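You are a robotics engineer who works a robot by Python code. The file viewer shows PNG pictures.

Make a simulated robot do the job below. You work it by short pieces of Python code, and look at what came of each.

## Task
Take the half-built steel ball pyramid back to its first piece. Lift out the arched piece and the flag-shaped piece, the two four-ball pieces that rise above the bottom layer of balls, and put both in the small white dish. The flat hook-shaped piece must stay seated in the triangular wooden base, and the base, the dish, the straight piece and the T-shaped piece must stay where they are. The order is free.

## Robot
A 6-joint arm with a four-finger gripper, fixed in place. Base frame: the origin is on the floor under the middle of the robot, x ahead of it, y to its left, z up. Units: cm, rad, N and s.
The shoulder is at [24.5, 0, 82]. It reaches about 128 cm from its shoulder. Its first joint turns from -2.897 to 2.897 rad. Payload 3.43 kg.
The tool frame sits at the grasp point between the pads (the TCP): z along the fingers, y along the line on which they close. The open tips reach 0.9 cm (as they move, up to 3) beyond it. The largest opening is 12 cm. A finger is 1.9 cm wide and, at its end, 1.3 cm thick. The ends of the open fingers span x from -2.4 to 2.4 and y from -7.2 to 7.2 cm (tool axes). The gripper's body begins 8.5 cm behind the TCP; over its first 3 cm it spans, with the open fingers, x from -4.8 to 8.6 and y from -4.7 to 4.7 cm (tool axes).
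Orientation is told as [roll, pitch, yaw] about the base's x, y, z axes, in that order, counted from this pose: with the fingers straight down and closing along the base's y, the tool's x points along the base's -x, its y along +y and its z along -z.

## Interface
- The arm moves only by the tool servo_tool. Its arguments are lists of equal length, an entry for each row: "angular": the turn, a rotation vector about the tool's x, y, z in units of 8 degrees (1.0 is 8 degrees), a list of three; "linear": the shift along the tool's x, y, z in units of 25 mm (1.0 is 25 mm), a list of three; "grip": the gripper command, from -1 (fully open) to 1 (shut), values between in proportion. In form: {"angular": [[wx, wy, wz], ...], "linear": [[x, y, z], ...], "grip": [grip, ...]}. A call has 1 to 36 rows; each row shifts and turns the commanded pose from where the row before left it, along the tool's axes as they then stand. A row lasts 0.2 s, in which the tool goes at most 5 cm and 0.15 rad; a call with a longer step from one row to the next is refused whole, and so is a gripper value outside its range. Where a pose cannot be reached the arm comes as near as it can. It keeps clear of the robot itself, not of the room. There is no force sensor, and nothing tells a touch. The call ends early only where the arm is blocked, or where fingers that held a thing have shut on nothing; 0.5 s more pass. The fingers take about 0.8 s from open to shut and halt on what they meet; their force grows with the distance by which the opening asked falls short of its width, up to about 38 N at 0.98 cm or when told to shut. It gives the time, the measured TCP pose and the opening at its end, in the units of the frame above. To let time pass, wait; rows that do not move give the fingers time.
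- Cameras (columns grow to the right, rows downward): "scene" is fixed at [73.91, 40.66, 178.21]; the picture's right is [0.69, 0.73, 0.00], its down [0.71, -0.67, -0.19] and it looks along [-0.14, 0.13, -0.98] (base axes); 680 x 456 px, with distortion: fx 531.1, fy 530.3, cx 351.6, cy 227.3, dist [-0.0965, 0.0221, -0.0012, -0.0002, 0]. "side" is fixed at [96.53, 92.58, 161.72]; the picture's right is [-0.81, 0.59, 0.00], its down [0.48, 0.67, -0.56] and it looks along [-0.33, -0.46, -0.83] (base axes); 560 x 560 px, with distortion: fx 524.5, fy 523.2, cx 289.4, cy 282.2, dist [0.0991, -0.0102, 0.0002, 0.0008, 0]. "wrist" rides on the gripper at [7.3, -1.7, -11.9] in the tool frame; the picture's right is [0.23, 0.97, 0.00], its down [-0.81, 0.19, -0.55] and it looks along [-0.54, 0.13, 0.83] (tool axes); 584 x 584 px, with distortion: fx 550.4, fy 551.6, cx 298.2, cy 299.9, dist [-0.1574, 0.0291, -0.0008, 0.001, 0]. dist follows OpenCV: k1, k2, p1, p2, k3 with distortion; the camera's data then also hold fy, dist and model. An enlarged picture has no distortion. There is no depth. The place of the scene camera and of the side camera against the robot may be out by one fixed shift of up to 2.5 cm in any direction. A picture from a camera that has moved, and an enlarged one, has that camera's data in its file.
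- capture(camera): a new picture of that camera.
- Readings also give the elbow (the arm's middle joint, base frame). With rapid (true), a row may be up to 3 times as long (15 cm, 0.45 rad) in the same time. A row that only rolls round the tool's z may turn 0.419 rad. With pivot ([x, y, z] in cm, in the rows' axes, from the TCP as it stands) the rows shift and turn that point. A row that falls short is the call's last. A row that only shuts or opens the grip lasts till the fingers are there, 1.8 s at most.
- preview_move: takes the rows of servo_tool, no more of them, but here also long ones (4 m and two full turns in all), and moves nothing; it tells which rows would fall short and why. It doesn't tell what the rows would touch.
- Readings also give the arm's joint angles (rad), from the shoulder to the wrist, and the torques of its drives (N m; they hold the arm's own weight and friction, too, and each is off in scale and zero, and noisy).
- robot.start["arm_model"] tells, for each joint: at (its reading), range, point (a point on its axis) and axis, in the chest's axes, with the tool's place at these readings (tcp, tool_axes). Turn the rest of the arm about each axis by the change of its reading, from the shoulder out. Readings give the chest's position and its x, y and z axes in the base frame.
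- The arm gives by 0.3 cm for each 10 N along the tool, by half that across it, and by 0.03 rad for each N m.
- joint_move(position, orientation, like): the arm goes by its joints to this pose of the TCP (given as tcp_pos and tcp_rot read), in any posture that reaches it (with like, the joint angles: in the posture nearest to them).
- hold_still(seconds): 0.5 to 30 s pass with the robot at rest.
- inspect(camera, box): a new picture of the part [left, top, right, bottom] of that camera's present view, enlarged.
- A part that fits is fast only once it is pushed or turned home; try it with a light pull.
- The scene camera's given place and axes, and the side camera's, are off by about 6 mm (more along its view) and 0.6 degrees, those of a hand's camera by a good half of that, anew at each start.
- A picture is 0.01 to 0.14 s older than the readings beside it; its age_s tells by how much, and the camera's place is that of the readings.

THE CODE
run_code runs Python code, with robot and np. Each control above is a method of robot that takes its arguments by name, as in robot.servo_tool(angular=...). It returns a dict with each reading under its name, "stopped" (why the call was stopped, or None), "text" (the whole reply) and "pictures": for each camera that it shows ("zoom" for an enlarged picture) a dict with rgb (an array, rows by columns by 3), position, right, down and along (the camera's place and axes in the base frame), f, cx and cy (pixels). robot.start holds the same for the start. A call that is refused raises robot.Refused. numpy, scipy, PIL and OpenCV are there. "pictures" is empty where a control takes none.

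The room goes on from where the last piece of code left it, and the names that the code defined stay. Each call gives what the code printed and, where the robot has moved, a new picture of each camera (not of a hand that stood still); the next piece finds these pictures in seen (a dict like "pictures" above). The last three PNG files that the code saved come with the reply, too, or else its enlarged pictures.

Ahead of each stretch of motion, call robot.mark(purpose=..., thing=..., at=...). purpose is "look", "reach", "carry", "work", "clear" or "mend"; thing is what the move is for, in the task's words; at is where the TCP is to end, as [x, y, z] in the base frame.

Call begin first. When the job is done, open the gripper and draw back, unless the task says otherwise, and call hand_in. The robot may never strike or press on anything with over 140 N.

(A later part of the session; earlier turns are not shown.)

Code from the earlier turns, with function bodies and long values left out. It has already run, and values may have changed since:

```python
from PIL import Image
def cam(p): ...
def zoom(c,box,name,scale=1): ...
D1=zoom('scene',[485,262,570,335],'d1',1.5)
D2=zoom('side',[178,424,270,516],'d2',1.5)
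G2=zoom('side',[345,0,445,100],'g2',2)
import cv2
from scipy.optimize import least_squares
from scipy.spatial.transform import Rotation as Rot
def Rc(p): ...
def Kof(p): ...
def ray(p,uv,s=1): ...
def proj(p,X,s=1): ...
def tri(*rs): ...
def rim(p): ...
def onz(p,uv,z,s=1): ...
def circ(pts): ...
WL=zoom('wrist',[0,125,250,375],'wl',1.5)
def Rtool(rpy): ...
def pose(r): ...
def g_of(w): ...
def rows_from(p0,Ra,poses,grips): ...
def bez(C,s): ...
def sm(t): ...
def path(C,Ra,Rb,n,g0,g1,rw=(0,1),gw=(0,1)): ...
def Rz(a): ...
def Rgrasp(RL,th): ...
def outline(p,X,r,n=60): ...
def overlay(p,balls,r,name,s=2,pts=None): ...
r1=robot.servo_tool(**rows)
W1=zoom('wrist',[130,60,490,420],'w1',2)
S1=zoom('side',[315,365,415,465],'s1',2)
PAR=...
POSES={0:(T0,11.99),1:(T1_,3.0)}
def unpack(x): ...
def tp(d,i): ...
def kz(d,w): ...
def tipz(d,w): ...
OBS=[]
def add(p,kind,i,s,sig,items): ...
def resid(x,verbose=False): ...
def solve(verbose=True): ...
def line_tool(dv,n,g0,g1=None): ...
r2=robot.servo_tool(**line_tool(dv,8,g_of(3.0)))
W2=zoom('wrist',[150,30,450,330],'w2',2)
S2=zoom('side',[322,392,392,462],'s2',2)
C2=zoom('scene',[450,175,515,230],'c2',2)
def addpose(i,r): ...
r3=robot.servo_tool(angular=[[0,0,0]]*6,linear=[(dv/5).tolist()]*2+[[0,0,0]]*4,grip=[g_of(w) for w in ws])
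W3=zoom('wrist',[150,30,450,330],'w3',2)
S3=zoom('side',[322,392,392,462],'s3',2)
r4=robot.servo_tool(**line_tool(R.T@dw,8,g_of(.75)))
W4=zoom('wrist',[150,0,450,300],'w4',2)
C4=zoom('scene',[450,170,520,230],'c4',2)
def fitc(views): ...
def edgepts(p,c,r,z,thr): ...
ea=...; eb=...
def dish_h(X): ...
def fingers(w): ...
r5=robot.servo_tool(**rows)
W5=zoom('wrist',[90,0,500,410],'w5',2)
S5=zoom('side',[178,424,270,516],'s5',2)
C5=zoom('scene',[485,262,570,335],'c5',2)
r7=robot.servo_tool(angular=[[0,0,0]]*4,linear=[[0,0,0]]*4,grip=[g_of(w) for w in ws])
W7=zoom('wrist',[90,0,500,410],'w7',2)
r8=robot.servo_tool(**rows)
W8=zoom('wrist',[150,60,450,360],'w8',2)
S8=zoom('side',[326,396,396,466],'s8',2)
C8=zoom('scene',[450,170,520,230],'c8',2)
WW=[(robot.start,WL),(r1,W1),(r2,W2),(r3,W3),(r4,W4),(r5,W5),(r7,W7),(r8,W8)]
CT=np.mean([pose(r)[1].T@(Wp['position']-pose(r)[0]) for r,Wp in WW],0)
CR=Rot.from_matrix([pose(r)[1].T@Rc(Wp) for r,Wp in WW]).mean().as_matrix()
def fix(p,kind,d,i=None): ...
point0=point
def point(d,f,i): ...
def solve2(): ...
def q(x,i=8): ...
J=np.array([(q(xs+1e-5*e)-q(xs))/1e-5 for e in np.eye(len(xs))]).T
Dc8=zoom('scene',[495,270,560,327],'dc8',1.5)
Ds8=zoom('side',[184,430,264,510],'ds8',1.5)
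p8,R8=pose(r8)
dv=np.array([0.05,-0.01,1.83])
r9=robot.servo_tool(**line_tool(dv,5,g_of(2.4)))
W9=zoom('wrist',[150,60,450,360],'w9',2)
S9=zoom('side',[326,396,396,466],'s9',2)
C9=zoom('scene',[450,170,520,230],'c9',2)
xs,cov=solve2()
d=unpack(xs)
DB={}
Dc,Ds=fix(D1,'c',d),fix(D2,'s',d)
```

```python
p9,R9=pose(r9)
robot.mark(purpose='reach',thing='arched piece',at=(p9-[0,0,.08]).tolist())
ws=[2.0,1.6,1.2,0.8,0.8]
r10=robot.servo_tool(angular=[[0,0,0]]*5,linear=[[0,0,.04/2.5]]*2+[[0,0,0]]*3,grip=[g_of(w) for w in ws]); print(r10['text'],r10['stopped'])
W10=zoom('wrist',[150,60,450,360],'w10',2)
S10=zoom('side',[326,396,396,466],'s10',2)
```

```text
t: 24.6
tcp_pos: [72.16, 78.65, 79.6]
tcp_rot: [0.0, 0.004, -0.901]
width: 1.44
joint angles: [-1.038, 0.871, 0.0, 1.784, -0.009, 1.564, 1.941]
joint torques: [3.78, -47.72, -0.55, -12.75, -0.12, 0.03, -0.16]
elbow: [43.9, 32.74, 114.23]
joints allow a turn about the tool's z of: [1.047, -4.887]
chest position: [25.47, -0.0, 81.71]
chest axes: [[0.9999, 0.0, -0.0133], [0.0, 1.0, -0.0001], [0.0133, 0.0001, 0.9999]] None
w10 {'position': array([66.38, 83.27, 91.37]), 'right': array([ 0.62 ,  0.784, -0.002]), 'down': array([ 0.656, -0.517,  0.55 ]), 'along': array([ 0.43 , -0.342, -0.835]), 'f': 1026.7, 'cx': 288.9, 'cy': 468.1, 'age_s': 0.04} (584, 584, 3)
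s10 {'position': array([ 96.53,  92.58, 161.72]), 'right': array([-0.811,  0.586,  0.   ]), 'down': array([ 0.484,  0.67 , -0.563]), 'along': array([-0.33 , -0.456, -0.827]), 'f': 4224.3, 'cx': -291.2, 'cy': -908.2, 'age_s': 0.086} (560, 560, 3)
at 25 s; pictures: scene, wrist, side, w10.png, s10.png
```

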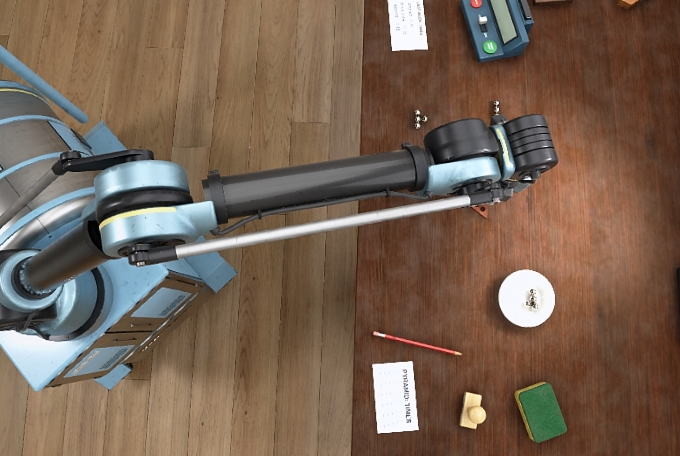

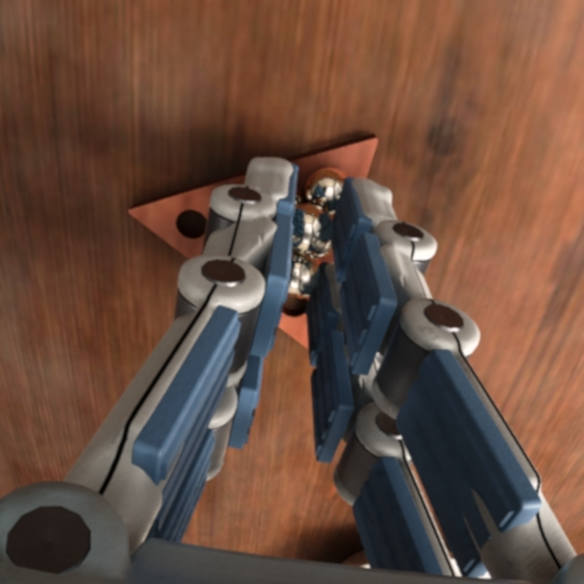

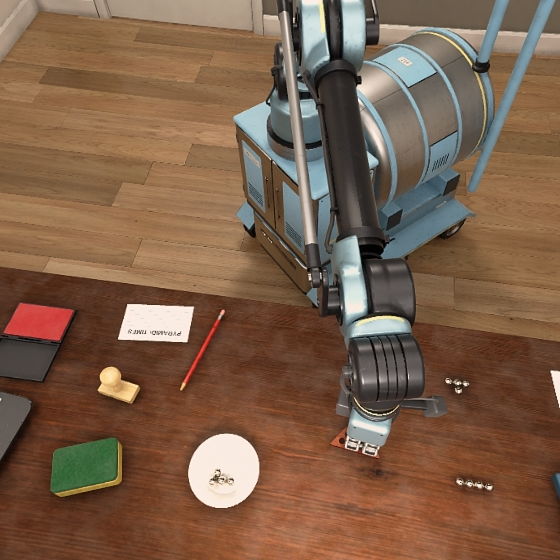

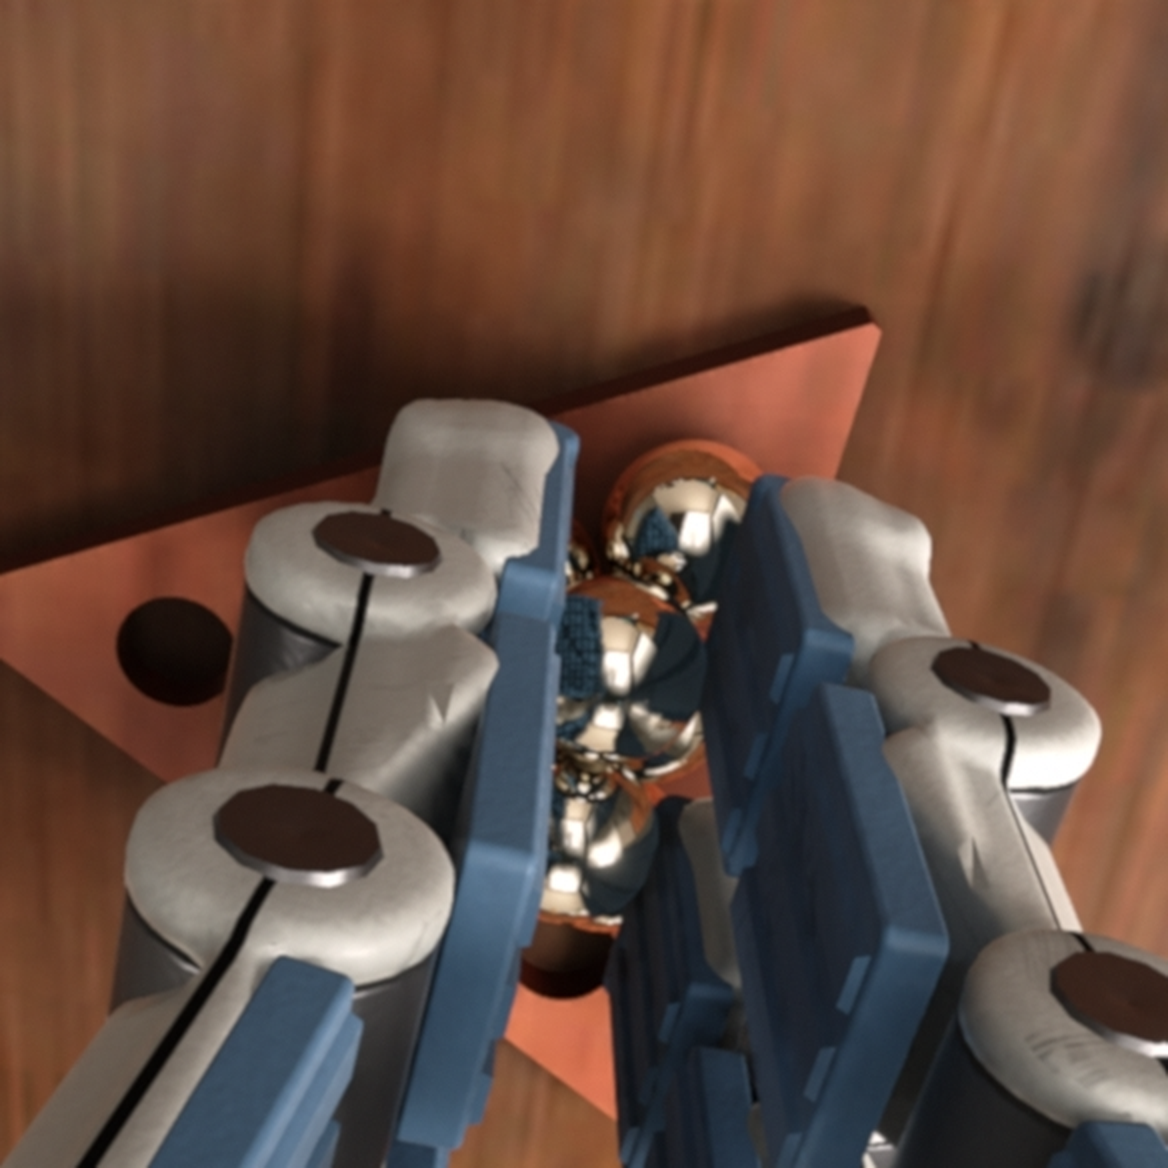

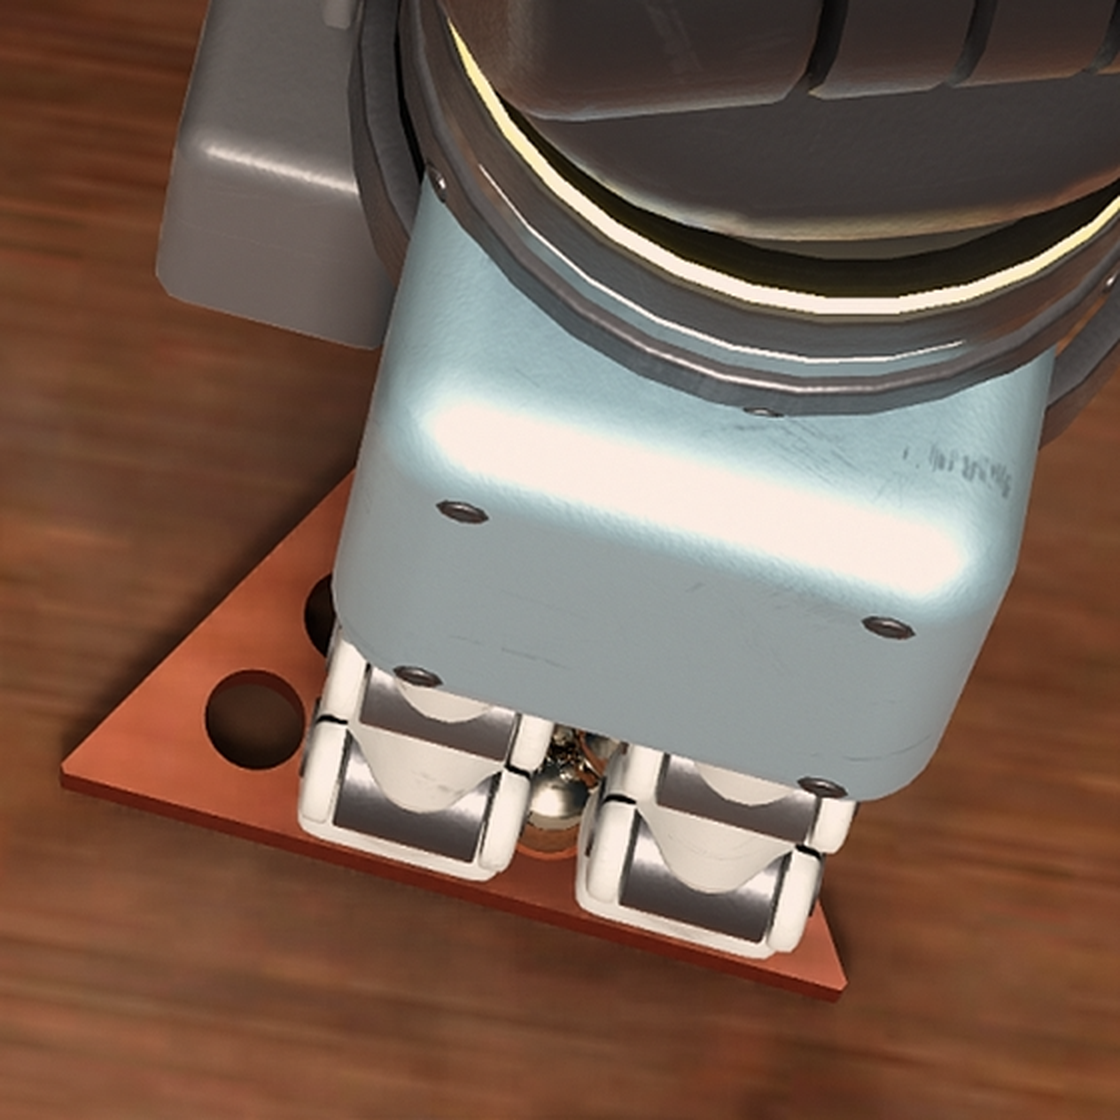

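```python
p10,R10=pose(r10); dw=np.array([0,0,4.0])
robot.mark(purpose='carry',thing='arched piece',at=(p10+dw).tolist())
r11=robot.servo_tool(**line_tool(R10.T@dw,8,g_of(.8))); print(r11['text'],r11['stopped'])
W11=zoom('wrist',[150,30,450,330],'w11',2)
S11=zoom('side',[326,396,396,466],'s11',2)
C11=zoom('scene',[450,170,520,230],'c11',2)
```

```text
t: 26.7
tcp_pos: [72.05, 78.67, 83.36]
tcp_rot: [-0.002, 0.003, -0.901]
width: 0.85
joint angles: [-1.038, 0.852, 0.0, 1.709, -0.009, 1.564, 1.941]
joint torques: [2.68, -47.96, -0.65, -13.87, -0.02, -0.19, -0.22]
elbow: [43.88, 32.47, 114.87]
joints allow a turn about the tool's z of: [1.047, -4.887]
chest position: [25.47, -0.0, 81.7]
chest axes: [[0.9999, 0.0, -0.0133], [0.0, 1.0, -0.0001], [0.0133, 0.0001, 0.9999]]
stopped in row 8: the held thing left the tool; the commanded pose is now the measured one stopped in row 8: the held thing left the tool; the commanded pose is now the measured one
w11 {'position': array([66.29, 83.33, 95.23]), 'right': array([ 0.622,  0.783, -0.   ]), 'down': array([ 0.653, -0.518,  0.552]), 'along': array([ 0.432, -0.343, -0.834]), 'f': 1017.7, 'cx': 288.9, 'cy': 525.9, 'age_s': 0.028} (584, 584, 3)
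s11 {'position': array([ 96.53,  92.58, 161.72]), 'right': array([-0.811,  0.586,  0.   ]), 'down': array([ 0.484,  0.67 , -0.563]), 'along': array([-0.33 , -0.456, -0.827]), 'f': 4224.3, 'cx': -291.2, 'cy': -908.2, 'age_s': 0.107} (560, 560, 3)
c11 {'position': array([ 73.91,  40.66, 178.21]), 'right': array([0.687, 0.726, 0.   ]), 'down': array([ 0.713, -0.675, -0.19 ]), 'along': array([-0.138,  0.131, -0.982]), 'f': 3981.0, 'cx': -668.2, 'cy': 434.1, 'age_s': 0.088} (455, 680, 3)
at 27 s; pictures: scene, wrist, side, w11.png, s11.png, c11.png
```

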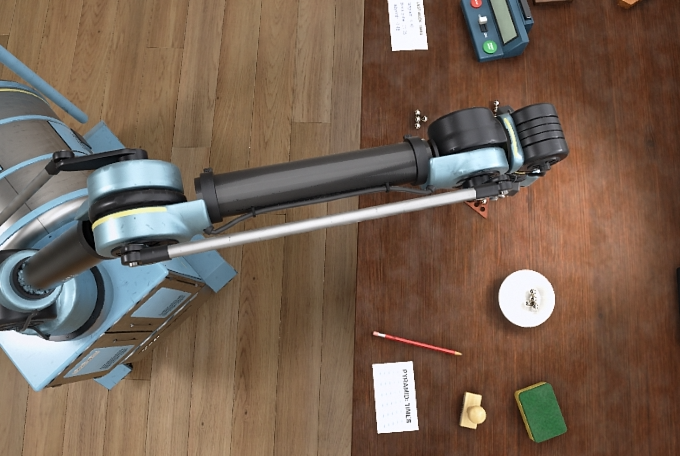

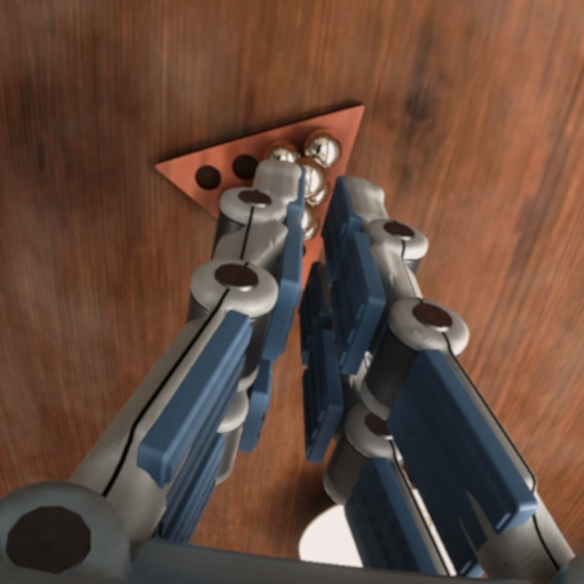

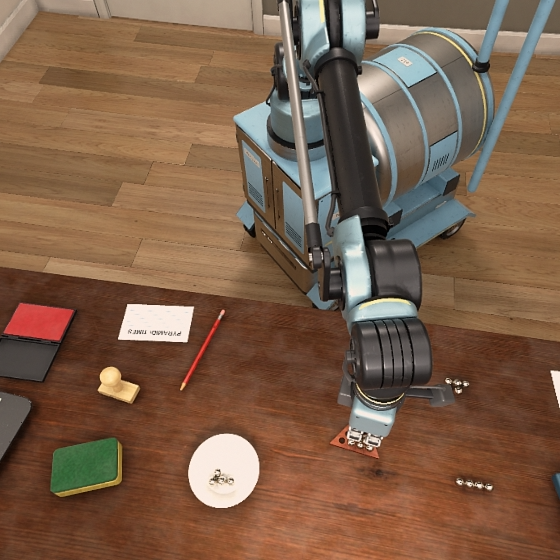

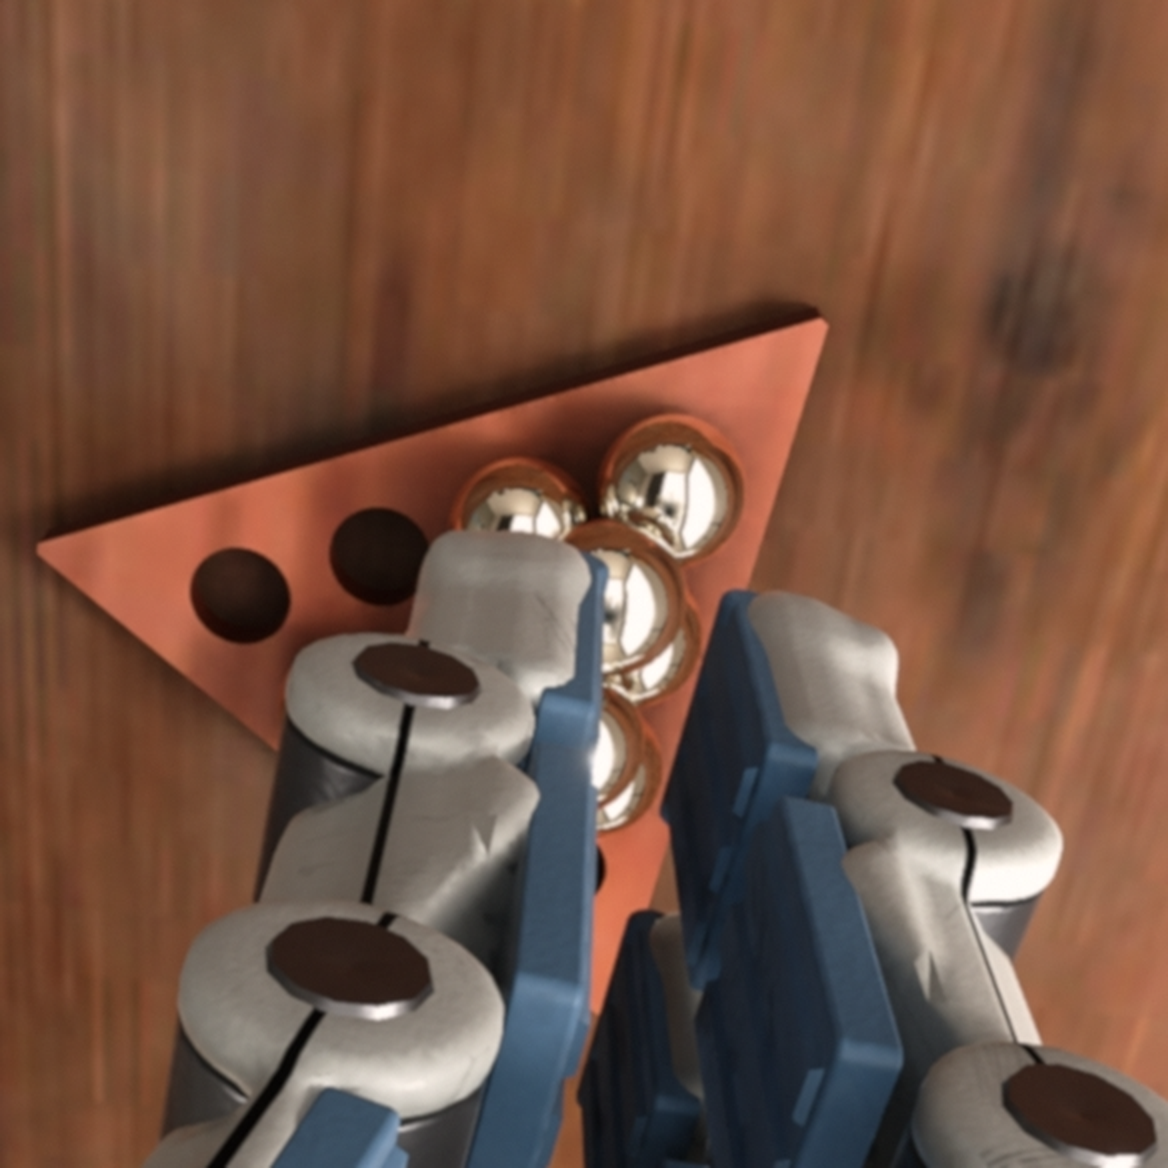

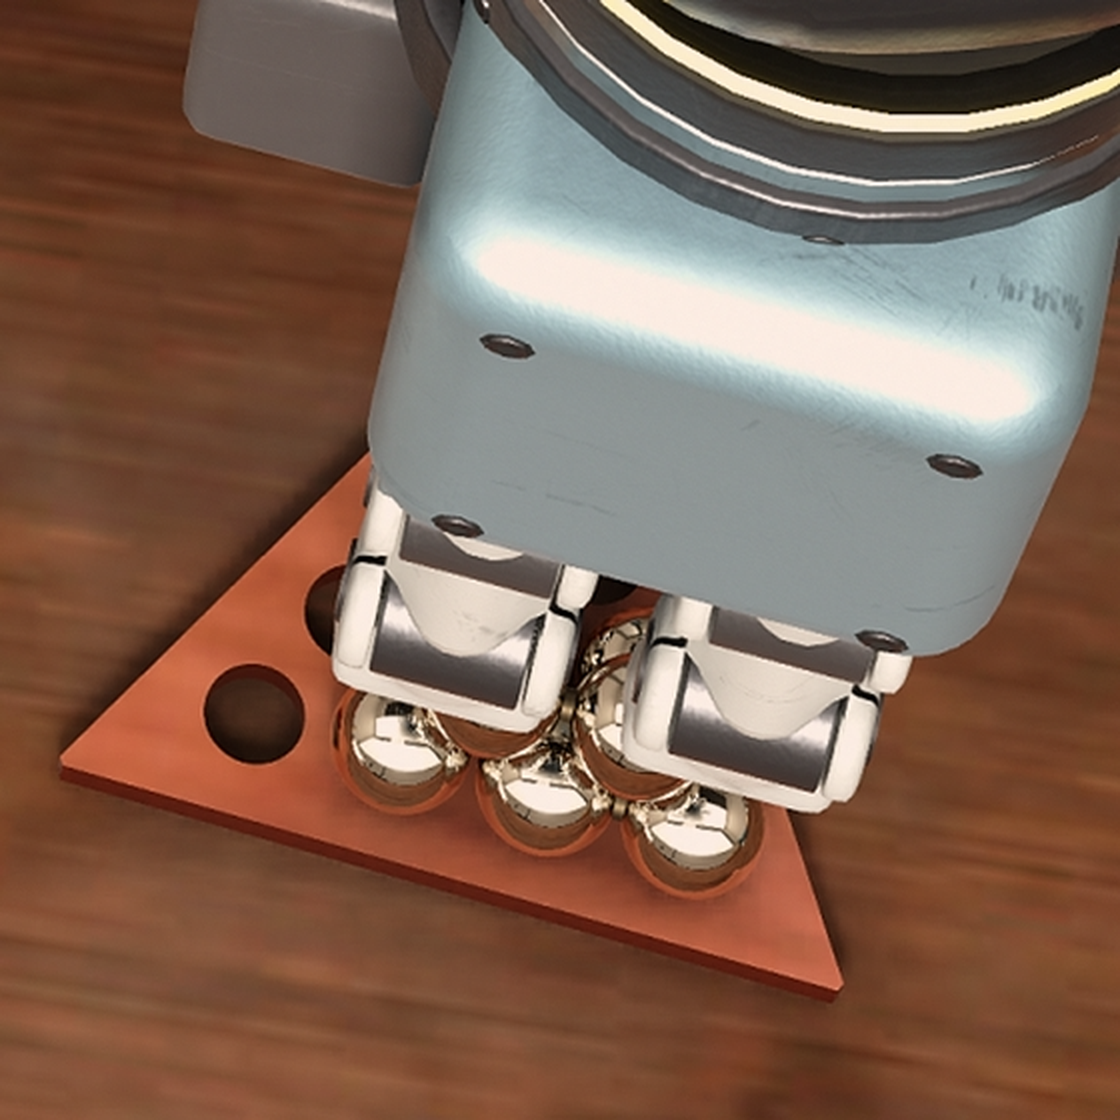

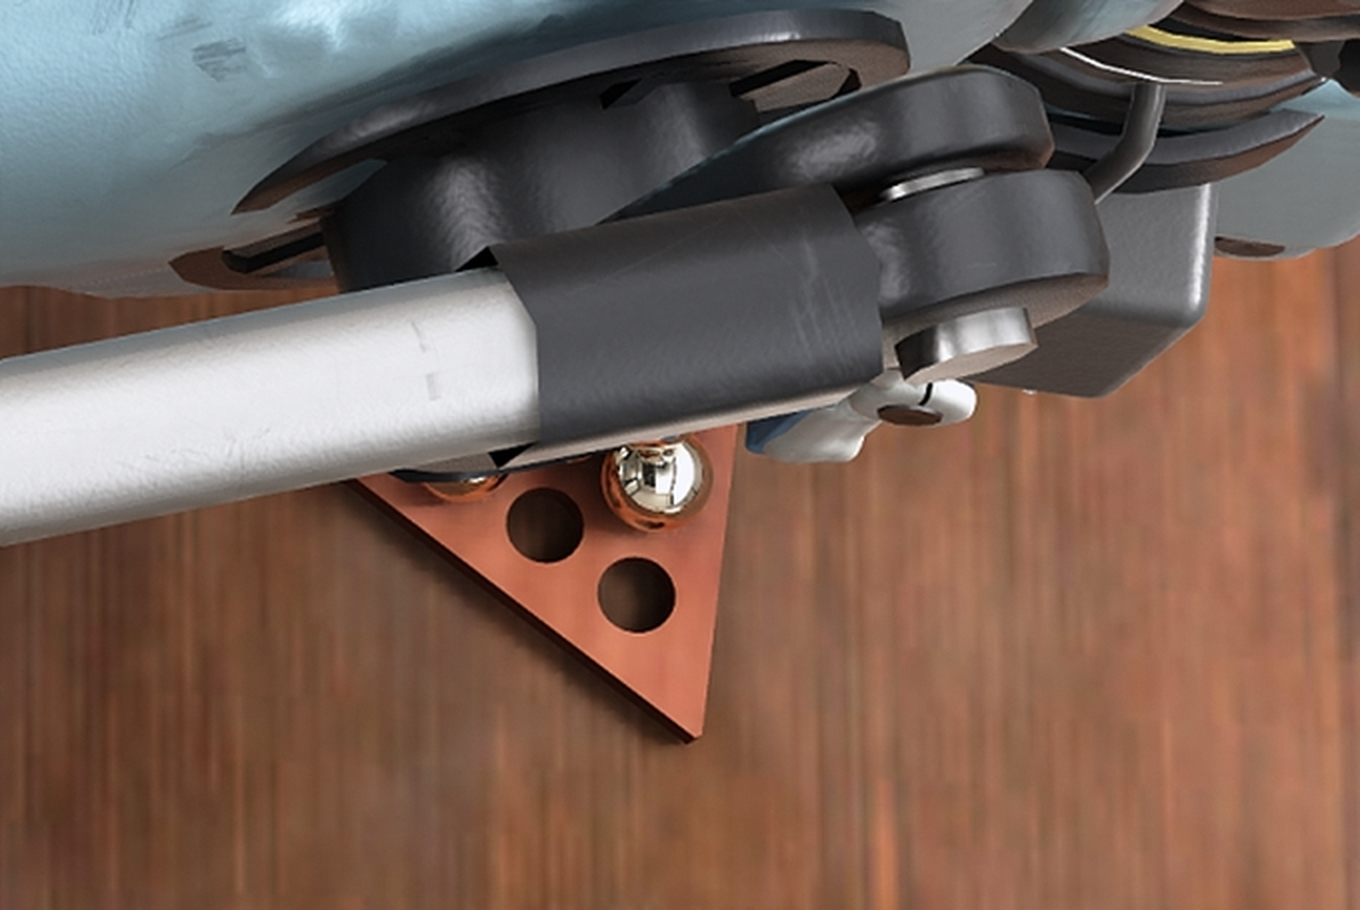

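```python
def gray(p): return cv2.GaussianBlur(cv2.cvtColor(p['rgb'],cv2.COLOR_RGB2GRAY).astype(np.float32),(0,0),1)
def shift(pa,pb,c,h=20):
    x,y=int(c[0]/2),int(c[1]/2); T=gray(pa)[y-h:y+h,x-h:x+h]; M=np.array([[1,0,x-h],[0,1,y-h]],np.float32)
    try: cc,M=cv2.findTransformECC(T,gray(pb),M,cv2.MOTION_TRANSLATION); return np.round((M[:,2]-[x-h,y-h])*2,2),round(cc,3)
    except Exception as e: return None
for n,c,h in[('-y di',(288,515),35),('-y kn',(182,796),45),('-y tip',(465,450),12),('+y di',(1071,688),32),('+y tip',(860,540),12),('+y far',(775,990),14)]:
    print(n,shift(W8,W9,c,h))
def crop(p,box,s): 
    l,t,r,b=box; return cv2.resize(p['rgb'][t:b,l:r],None,fx=s,fy=s,interpolation=cv2.INTER_CUBIC)
box=(225,270,375,470)
Image.fromarray(np.hstack([crop(W9,box,5),crop(W10,box,5)])).save('cmp.png')
# mirror model of the pads in the balls
def camtool(p,d):
    q=dict(p); q['position']=CT+CR@d['wt']; R=CR@Rot.from_rotvec(d['wr']).as_matrix(); q['right'],q['down'],q['along']=R.T; return q
def mirror(c,C,r,X):
    n=(c-C)/np.linalg.norm(c-C)+(X-C)/np.linalg.norm(X-C);n/=np.linalg.norm(n)
    from scipy.optimize import minimize_scalar
    e1=(c-C)/np.linalg.norm(c-C); e2=(X-C)-e1*((X-C)@e1); e2/=np.linalg.norm(e2); am=np.arctan2((X-C)@e2,(X-C)@e1)
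    S=lambda a:C+r*(np.cos(a)*e1+np.sin(a)*e2)
    return S(minimize_scalar(lambda a:np.linalg.norm(S(a)-c)+np.linalg.norm(S(a)-X),bounds=(0,am),method='bounded').x)
ct=camtool(W9,d); qq=q(xs,9); im=crop(W9,box,7)
for C in(qq[:3],qq[3:6]):
    for dep,col in((0.1,(255,0,0)),(0.37,(0,255,0)),(0.62,(0,255,255))):
        for sy in(-1,1):
            for x in np.r_[np.linspace(.45,2.35,12),-np.linspace(.45,2.35,12)]:
                uv=(proj(ct,mirror(ct['position'],C,.7,np.array([x,sy*1.21,C[2]+dep])))[0]-box[:2]+.5)*7-.5
                cv2.circle(im,tuple(np.round(uv).astype(int)),2,col,-1)
    for sy in(-1,1):
        for x in(.45,-.45,2.35,-2.35):
            for z in np.linspace(-2.2,.37,12):
                uv=(proj(ct,mirror(ct['position'],C,.7,np.array([x,sy*1.21,C[2]+z])))[0]-box[:2]+.5)*7-.5
                cv2.circle(im,tuple(np.round(uv).astype(int)),2,(255,0,255),-1)
    for uv in (proj(ct,outline(ct,C,.7))-box[:2]+.5)*7-.5: cv2.circle(im,tuple(np.round(uv).astype(int)),2,(255,255,0),-1)
Image.fromarray(im).save('mir.png')
```

```text
-y di (array([-0.14,  0.76]), 0.888)
-y kn (array([-0.2 ,  0.03]), 0.998)
-y tip (array([-0.23, -0.02]), 0.998)
+y di (array([-0.01, -0.17]), 0.951)
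+y tip (array([-0.01,  0.29]), 0.999)
+y far (array([0.03, 0.12]), 0.995)
at 27 s; pictures: cmp.png, mir.png
```

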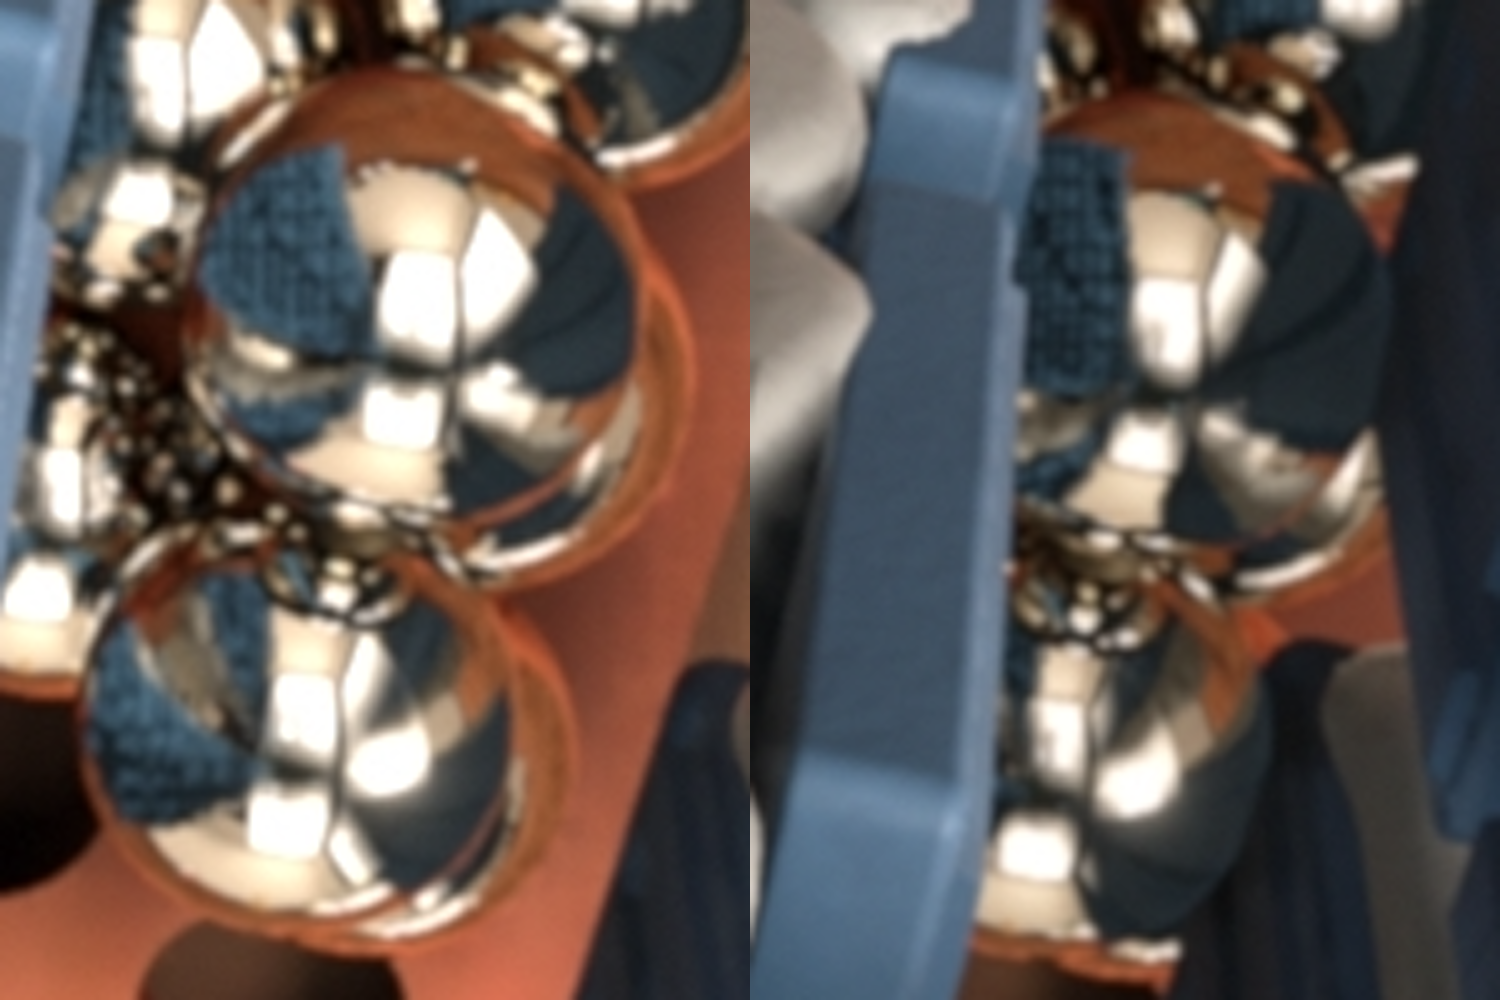

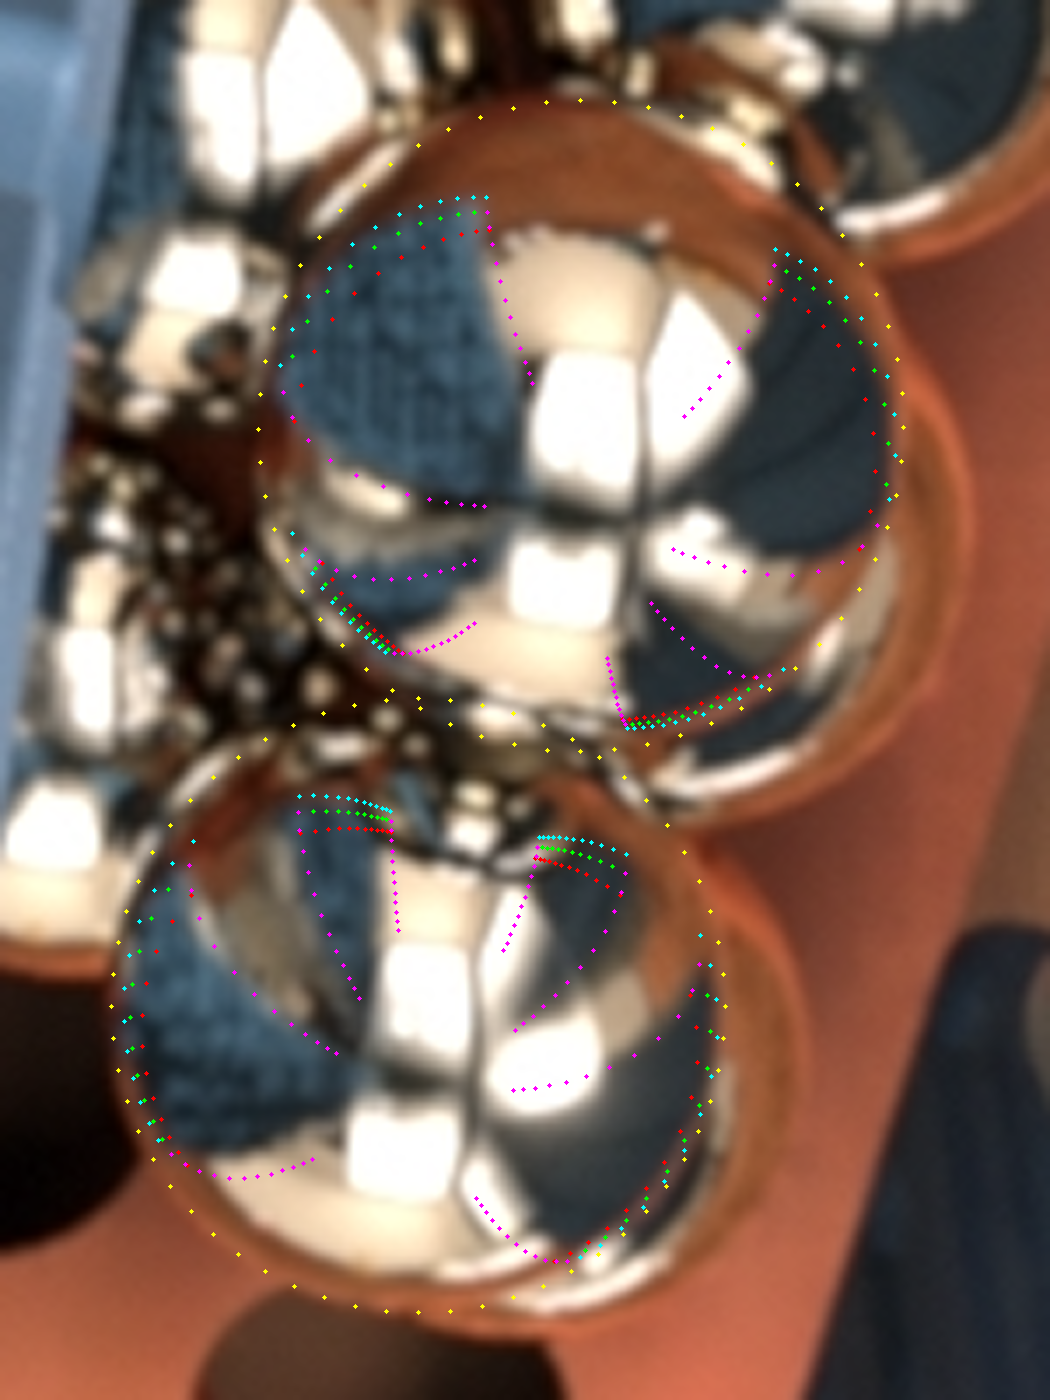

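```python
def mir2(c,C,r,X): return mirror(c,C,r,C+(X-C)/np.linalg.norm(X-C)*1000)
def mirror_plot(Wp,Cs,hw,name,deps=(0.1,0.37,0.62),box=box,s=7):
    ct=camtool(Wp,d); im=crop(Wp,box,s); im=(255*(im/255.)**0.7).astype(np.uint8)
    def dot(X,col):
        uv=(proj(ct,X)[0]-box[:2]+.5)*s-.5; cv2.circle(im,tuple(np.round(uv).astype(int)),2,col,-1)
    for C in Cs:
        for dep,col in zip(deps,((255,0,0),(0,255,0),(0,255,255))):
            for sy in(-1,1):
                for x in np.r_[np.linspace(.45,2.35,10),-np.linspace(.45,2.35,10)]: dot(mir2(ct['position'],C,.7,np.array([x,sy*hw,C[2]+dep])),col)
        for sy in(-1,1):
            for x in(.45,-.45,2.35,-2.35):
                for z in np.linspace(-2.2,0,10): dot(mir2(ct['position'],C,.7,np.array([x,sy*hw,C[2]+z])),(255,0,255))
        for X in outline(ct,C,.7): dot(X,(255,255,0))
    Image.fromarray(im).save(name+'.png')
mirror_plot(W9,(qq[:3],qq[3:6]),1.21,'mir')
q8=q(xs,8)
mirror_plot(W8,(q8[:3],q8[3:6]),1.21,'mir8',deps=(-1.67,-1.42,-1.17),box=(225,220,375,420))
W11b=zoom('wrist',[240,145,400,305],'w11b',2)
```

```text
w11b {'position': array([66.29, 83.33, 95.23]), 'right': array([ 0.622,  0.783, -0.   ]), 'down': array([ 0.653, -0.518,  0.552]), 'along': array([ 0.432, -0.343, -0.834]), 'f': 1977.1, 'cx': 212.1, 'cy': 565.0, 'age_s': 0.028} (584, 584, 3)
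at 27 s; pictures: mir.png, mir8.png, w11b.png
```

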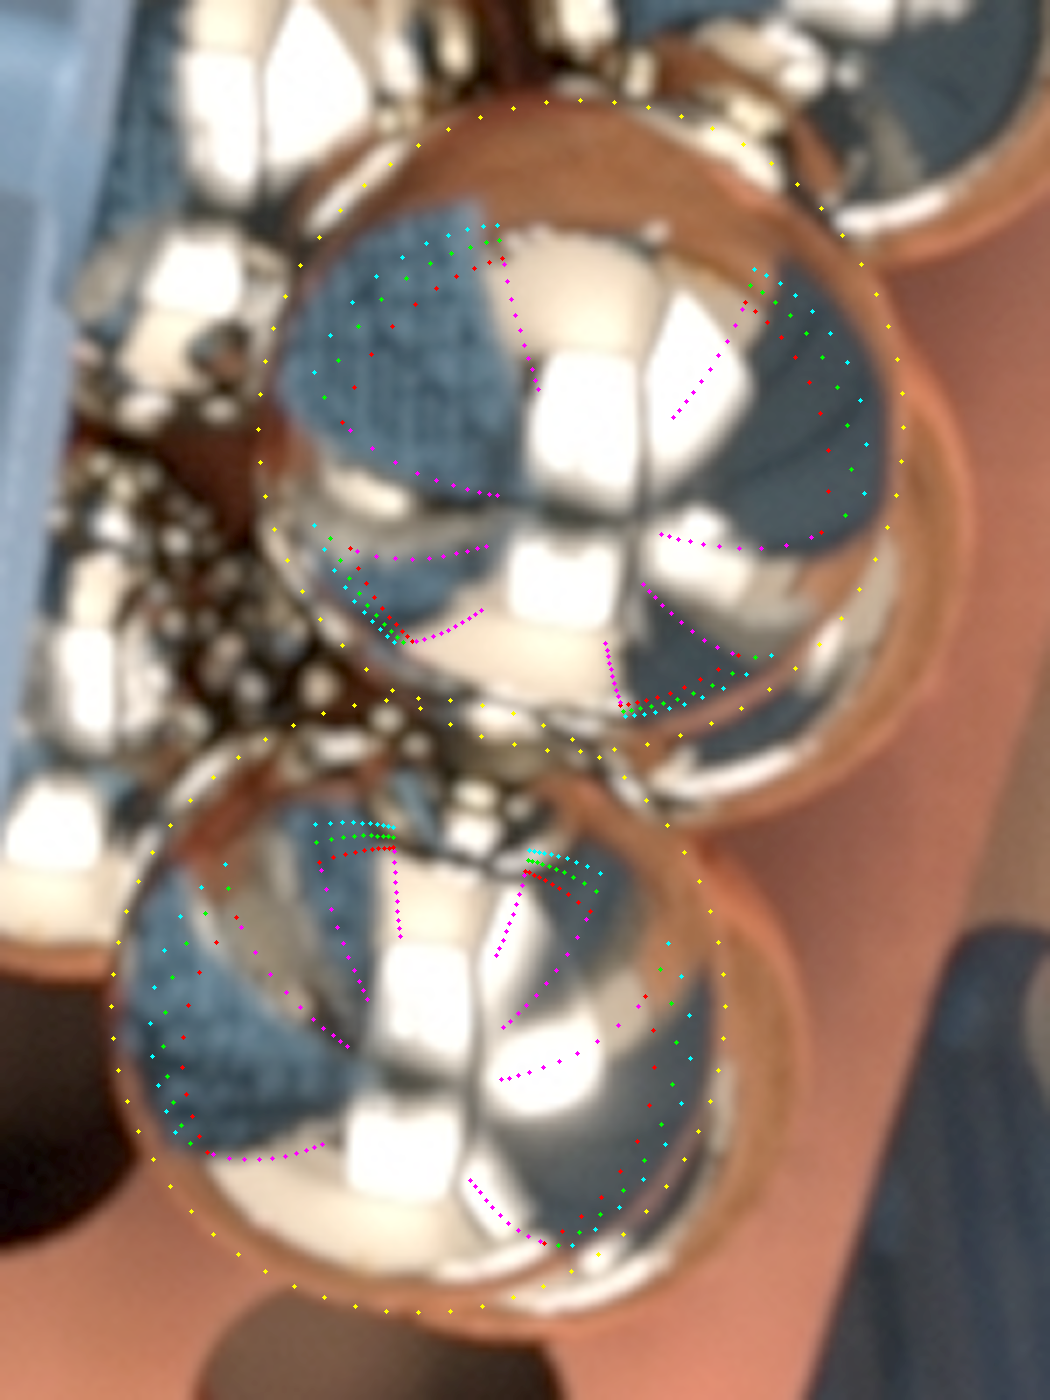

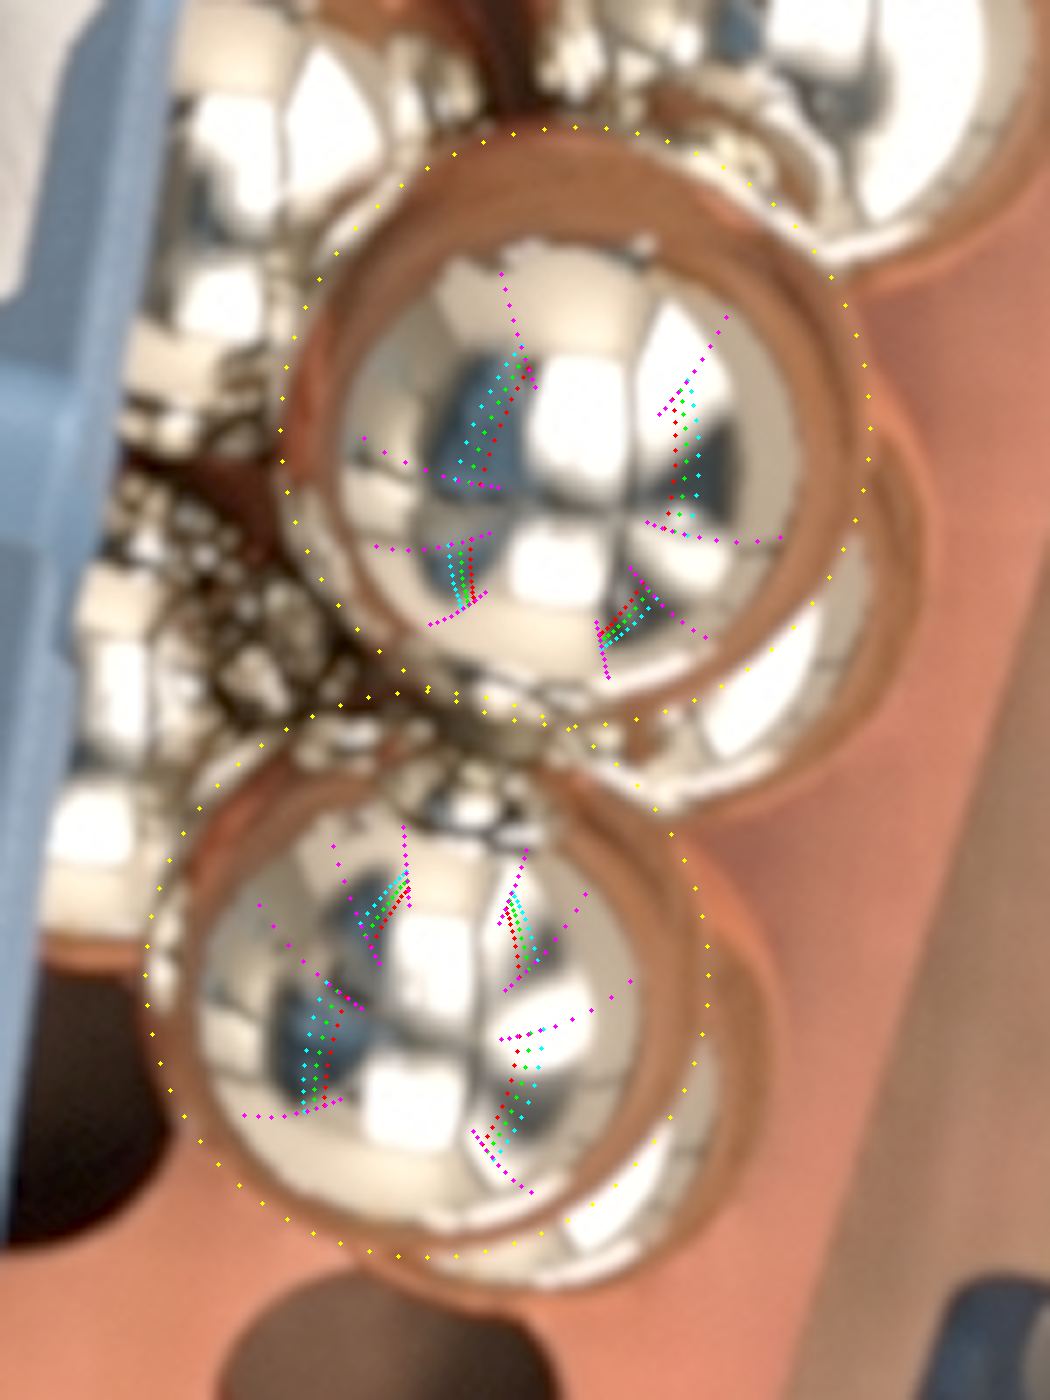

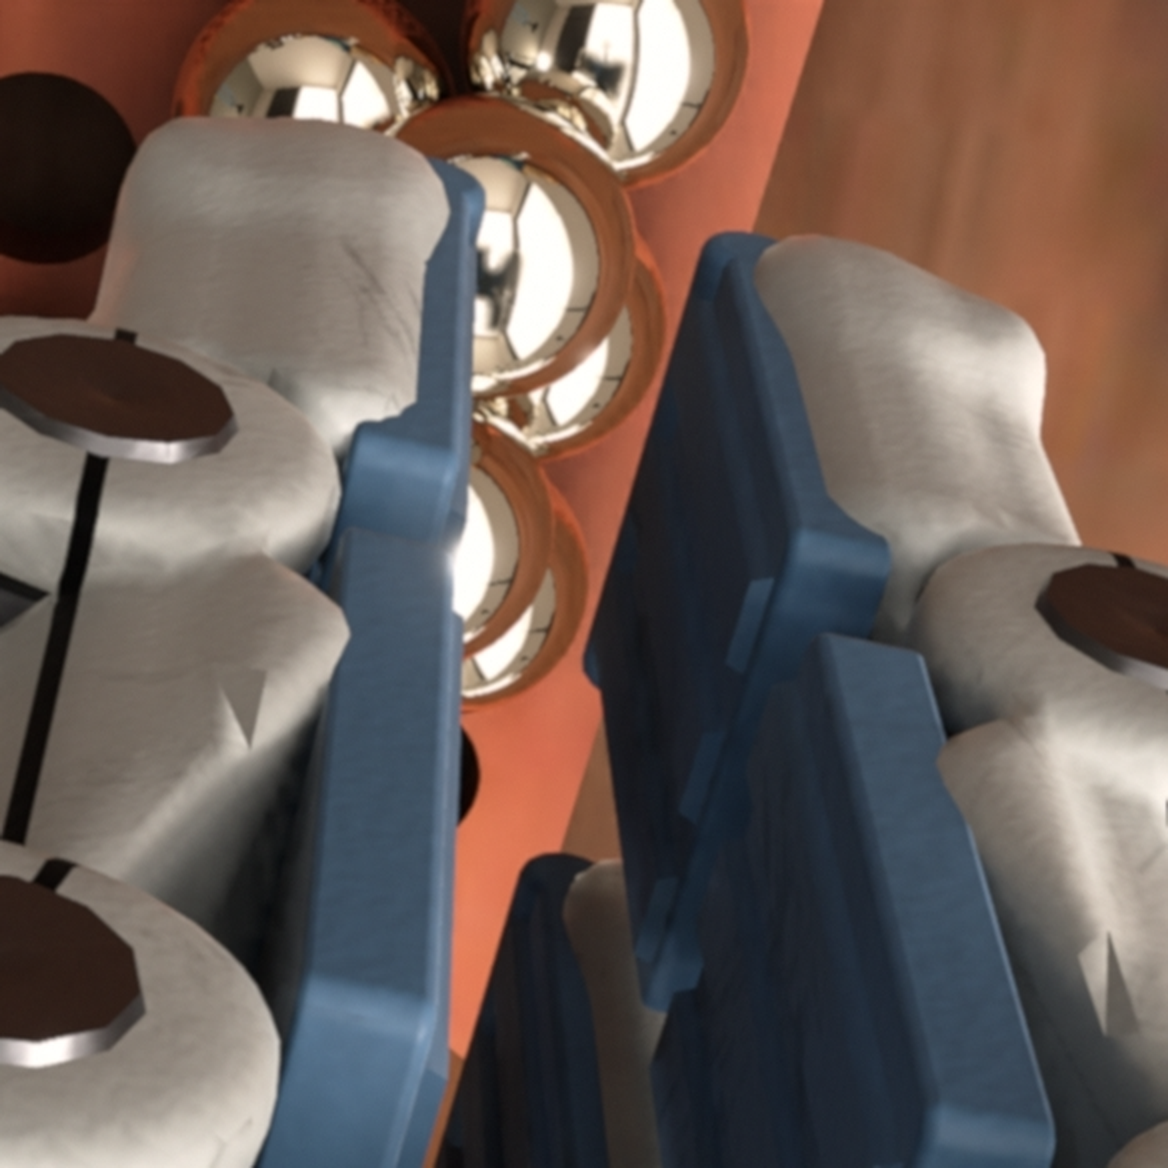

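```python
addpose(11,r11)
PAR['mv']=([0,0,0],.3)
point1=point
def point(d,f,i):
    X=point1(d,f,i)
    if i>=11 and f[0] in('ball','hole','cor'):
        c=point1(d,('ball','b1'),i); X=c+Rz(d['mv'][2]*.1)@(X-c)+np.r_[d['mv'][:2],0]
    return X
add(W11,'w',11,2,2,[(('hole','d0'),(240.5,595.5)),(('hole','c1'),(380,556.5)),(('cor','d0'),(38,549)),(('cor','a3'),(825,321)),(('ball','a3'),(672,489))])
add(S11,'s',11,2,2,[(('scr',-1),(458,525)),(('scr',1),(882,642)),(('hole','a0'),(254,713.5)),(('cor','a0'),(62,760)),(('cor','a3'),(841,986)),(('ball','a3'),(693,826))])
add(C11,'c',11,2,2,[(('base',1,-1),(1250,247)),(('hole','a0'),(637,595)),(('hole','b0'),(545,525)),(('ball','a1'),(656,476))])
xs,cov=solve2(); d=unpack(xs); print(d['mv'],q(xs,11), np.round(resid(xs)[:sum(2*len(o[5]) for o in OBS)][-30:],1))
p,R,_=tp(d,3);print('flag ball in tool',R.T@(point(d,('ball','f0'),3)-p))
RL=Rz(d['yaw']+d['mv'][2]*.1);u,v,_=RL.T
Rb=Rgrasp(RL,np.radians(-2)); e1=point(d,('ball','e1'),11)
Gb=e1-Rb@[1.4,0,2.47]; p11,R11,_=tp(d,11); print(Gb,p11,Rot.from_matrix(R11.T@Rb).as_rotvec())
```

```text
[ 0.062 -0.003 -0.06 ] [-0.765 -0.003  6.391  0.733  0.013  6.395  3.63 ] [-0.2  0.2  0.2 -0.   0.  -0.4  0.1 -0.1  0.1  0.5 -0.1  0.6  0.1 -0.4  0.2 -0.2  0.1  0.  -0.  -0.1  0.4 -0.8 -0.8  0.  -0.1 -0.1  0.2  0.   0.9
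  0.7]
flag ball in tool [ 1.395 -0.042  2.238]
[73.55  77.066 79.486] [72.174 78.719 83.41 ] [ 0.033 -0.002  0.011]
at 27 s; pictures: none, as the robot has not moved
```

```python
end=Gb+[0,0,.3]
rows=path([p11,Gb+[0,0,3.6],Gb+[0,0,2.5],end],R11,Rb,10,g_of(1.5),g_of(2.3),rw=(0,.7),gw=(0,.2))
robot.mark(purpose='mend',thing='arched piece',at=Gb.tolist())
r12=robot.servo_tool(**rows); print(r12['text'],r12['stopped'],end)
W12=zoom('wrist',[120,30,420,330],'w12',2)
S12=zoom('side',[316,396,386,466],'s12',2)
C12=zoom('scene',[450,170,520,230],'c12',2)
```

```text
t: 29.0
tcp_pos: [73.53, 77.13, 79.71]
tcp_rot: [-0.036, 0.001, -0.911]
width: 2.36
joint angles: [-1.012, 0.873, 0.0, 1.773, 0.002, 1.599, 1.923]
joint torques: [2.09, -47.23, -0.29, -13.63, 0.12, 0.03, -0.22]
elbow: [44.92, 32.21, 113.87]
joints allow a turn about the tool's z of: [1.047, -4.887]
chest position: [25.47, -0.0, 81.7]
chest axes: [[0.9999, 0.0, -0.0133], [0.0, 1.0, -0.0001], [0.0133, 0.0001, 0.9999]] None [73.55  77.066 79.786]
w12 {'position': array([68.28, 81.99, 91.76]), 'right': array([ 0.627,  0.779, -0.035]), 'down': array([ 0.665, -0.511,  0.545]), 'along': array([ 0.406, -0.364, -0.838]), 'f': 1015.4, 'cx': 348.8, 'cy': 526.7, 'age_s': 0.023} (584, 584, 3)
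s12 {'position': array([ 96.53,  92.58, 161.72]), 'right': array([-0.811,  0.586,  0.   ]), 'down': array([ 0.484,  0.67 , -0.563]), 'along': array([-0.33 , -0.456, -0.827]), 'f': 4224.3, 'cx': -211.4, 'cy': -908.8, 'age_s': 0.102} (560, 560, 3)
c12 {'position': array([ 73.91,  40.66, 178.21]), 'right': array([0.687, 0.726, 0.   ]), 'down': array([ 0.713, -0.675, -0.19 ]), 'along': array([-0.138,  0.131, -0.982]), 'f': 3981.0, 'cx': -668.2, 'cy': 434.1, 'age_s': 0.084} (455, 680, 3)
at 29 s; pictures: scene, wrist, side, w12.png, s12.png, c12.png
```

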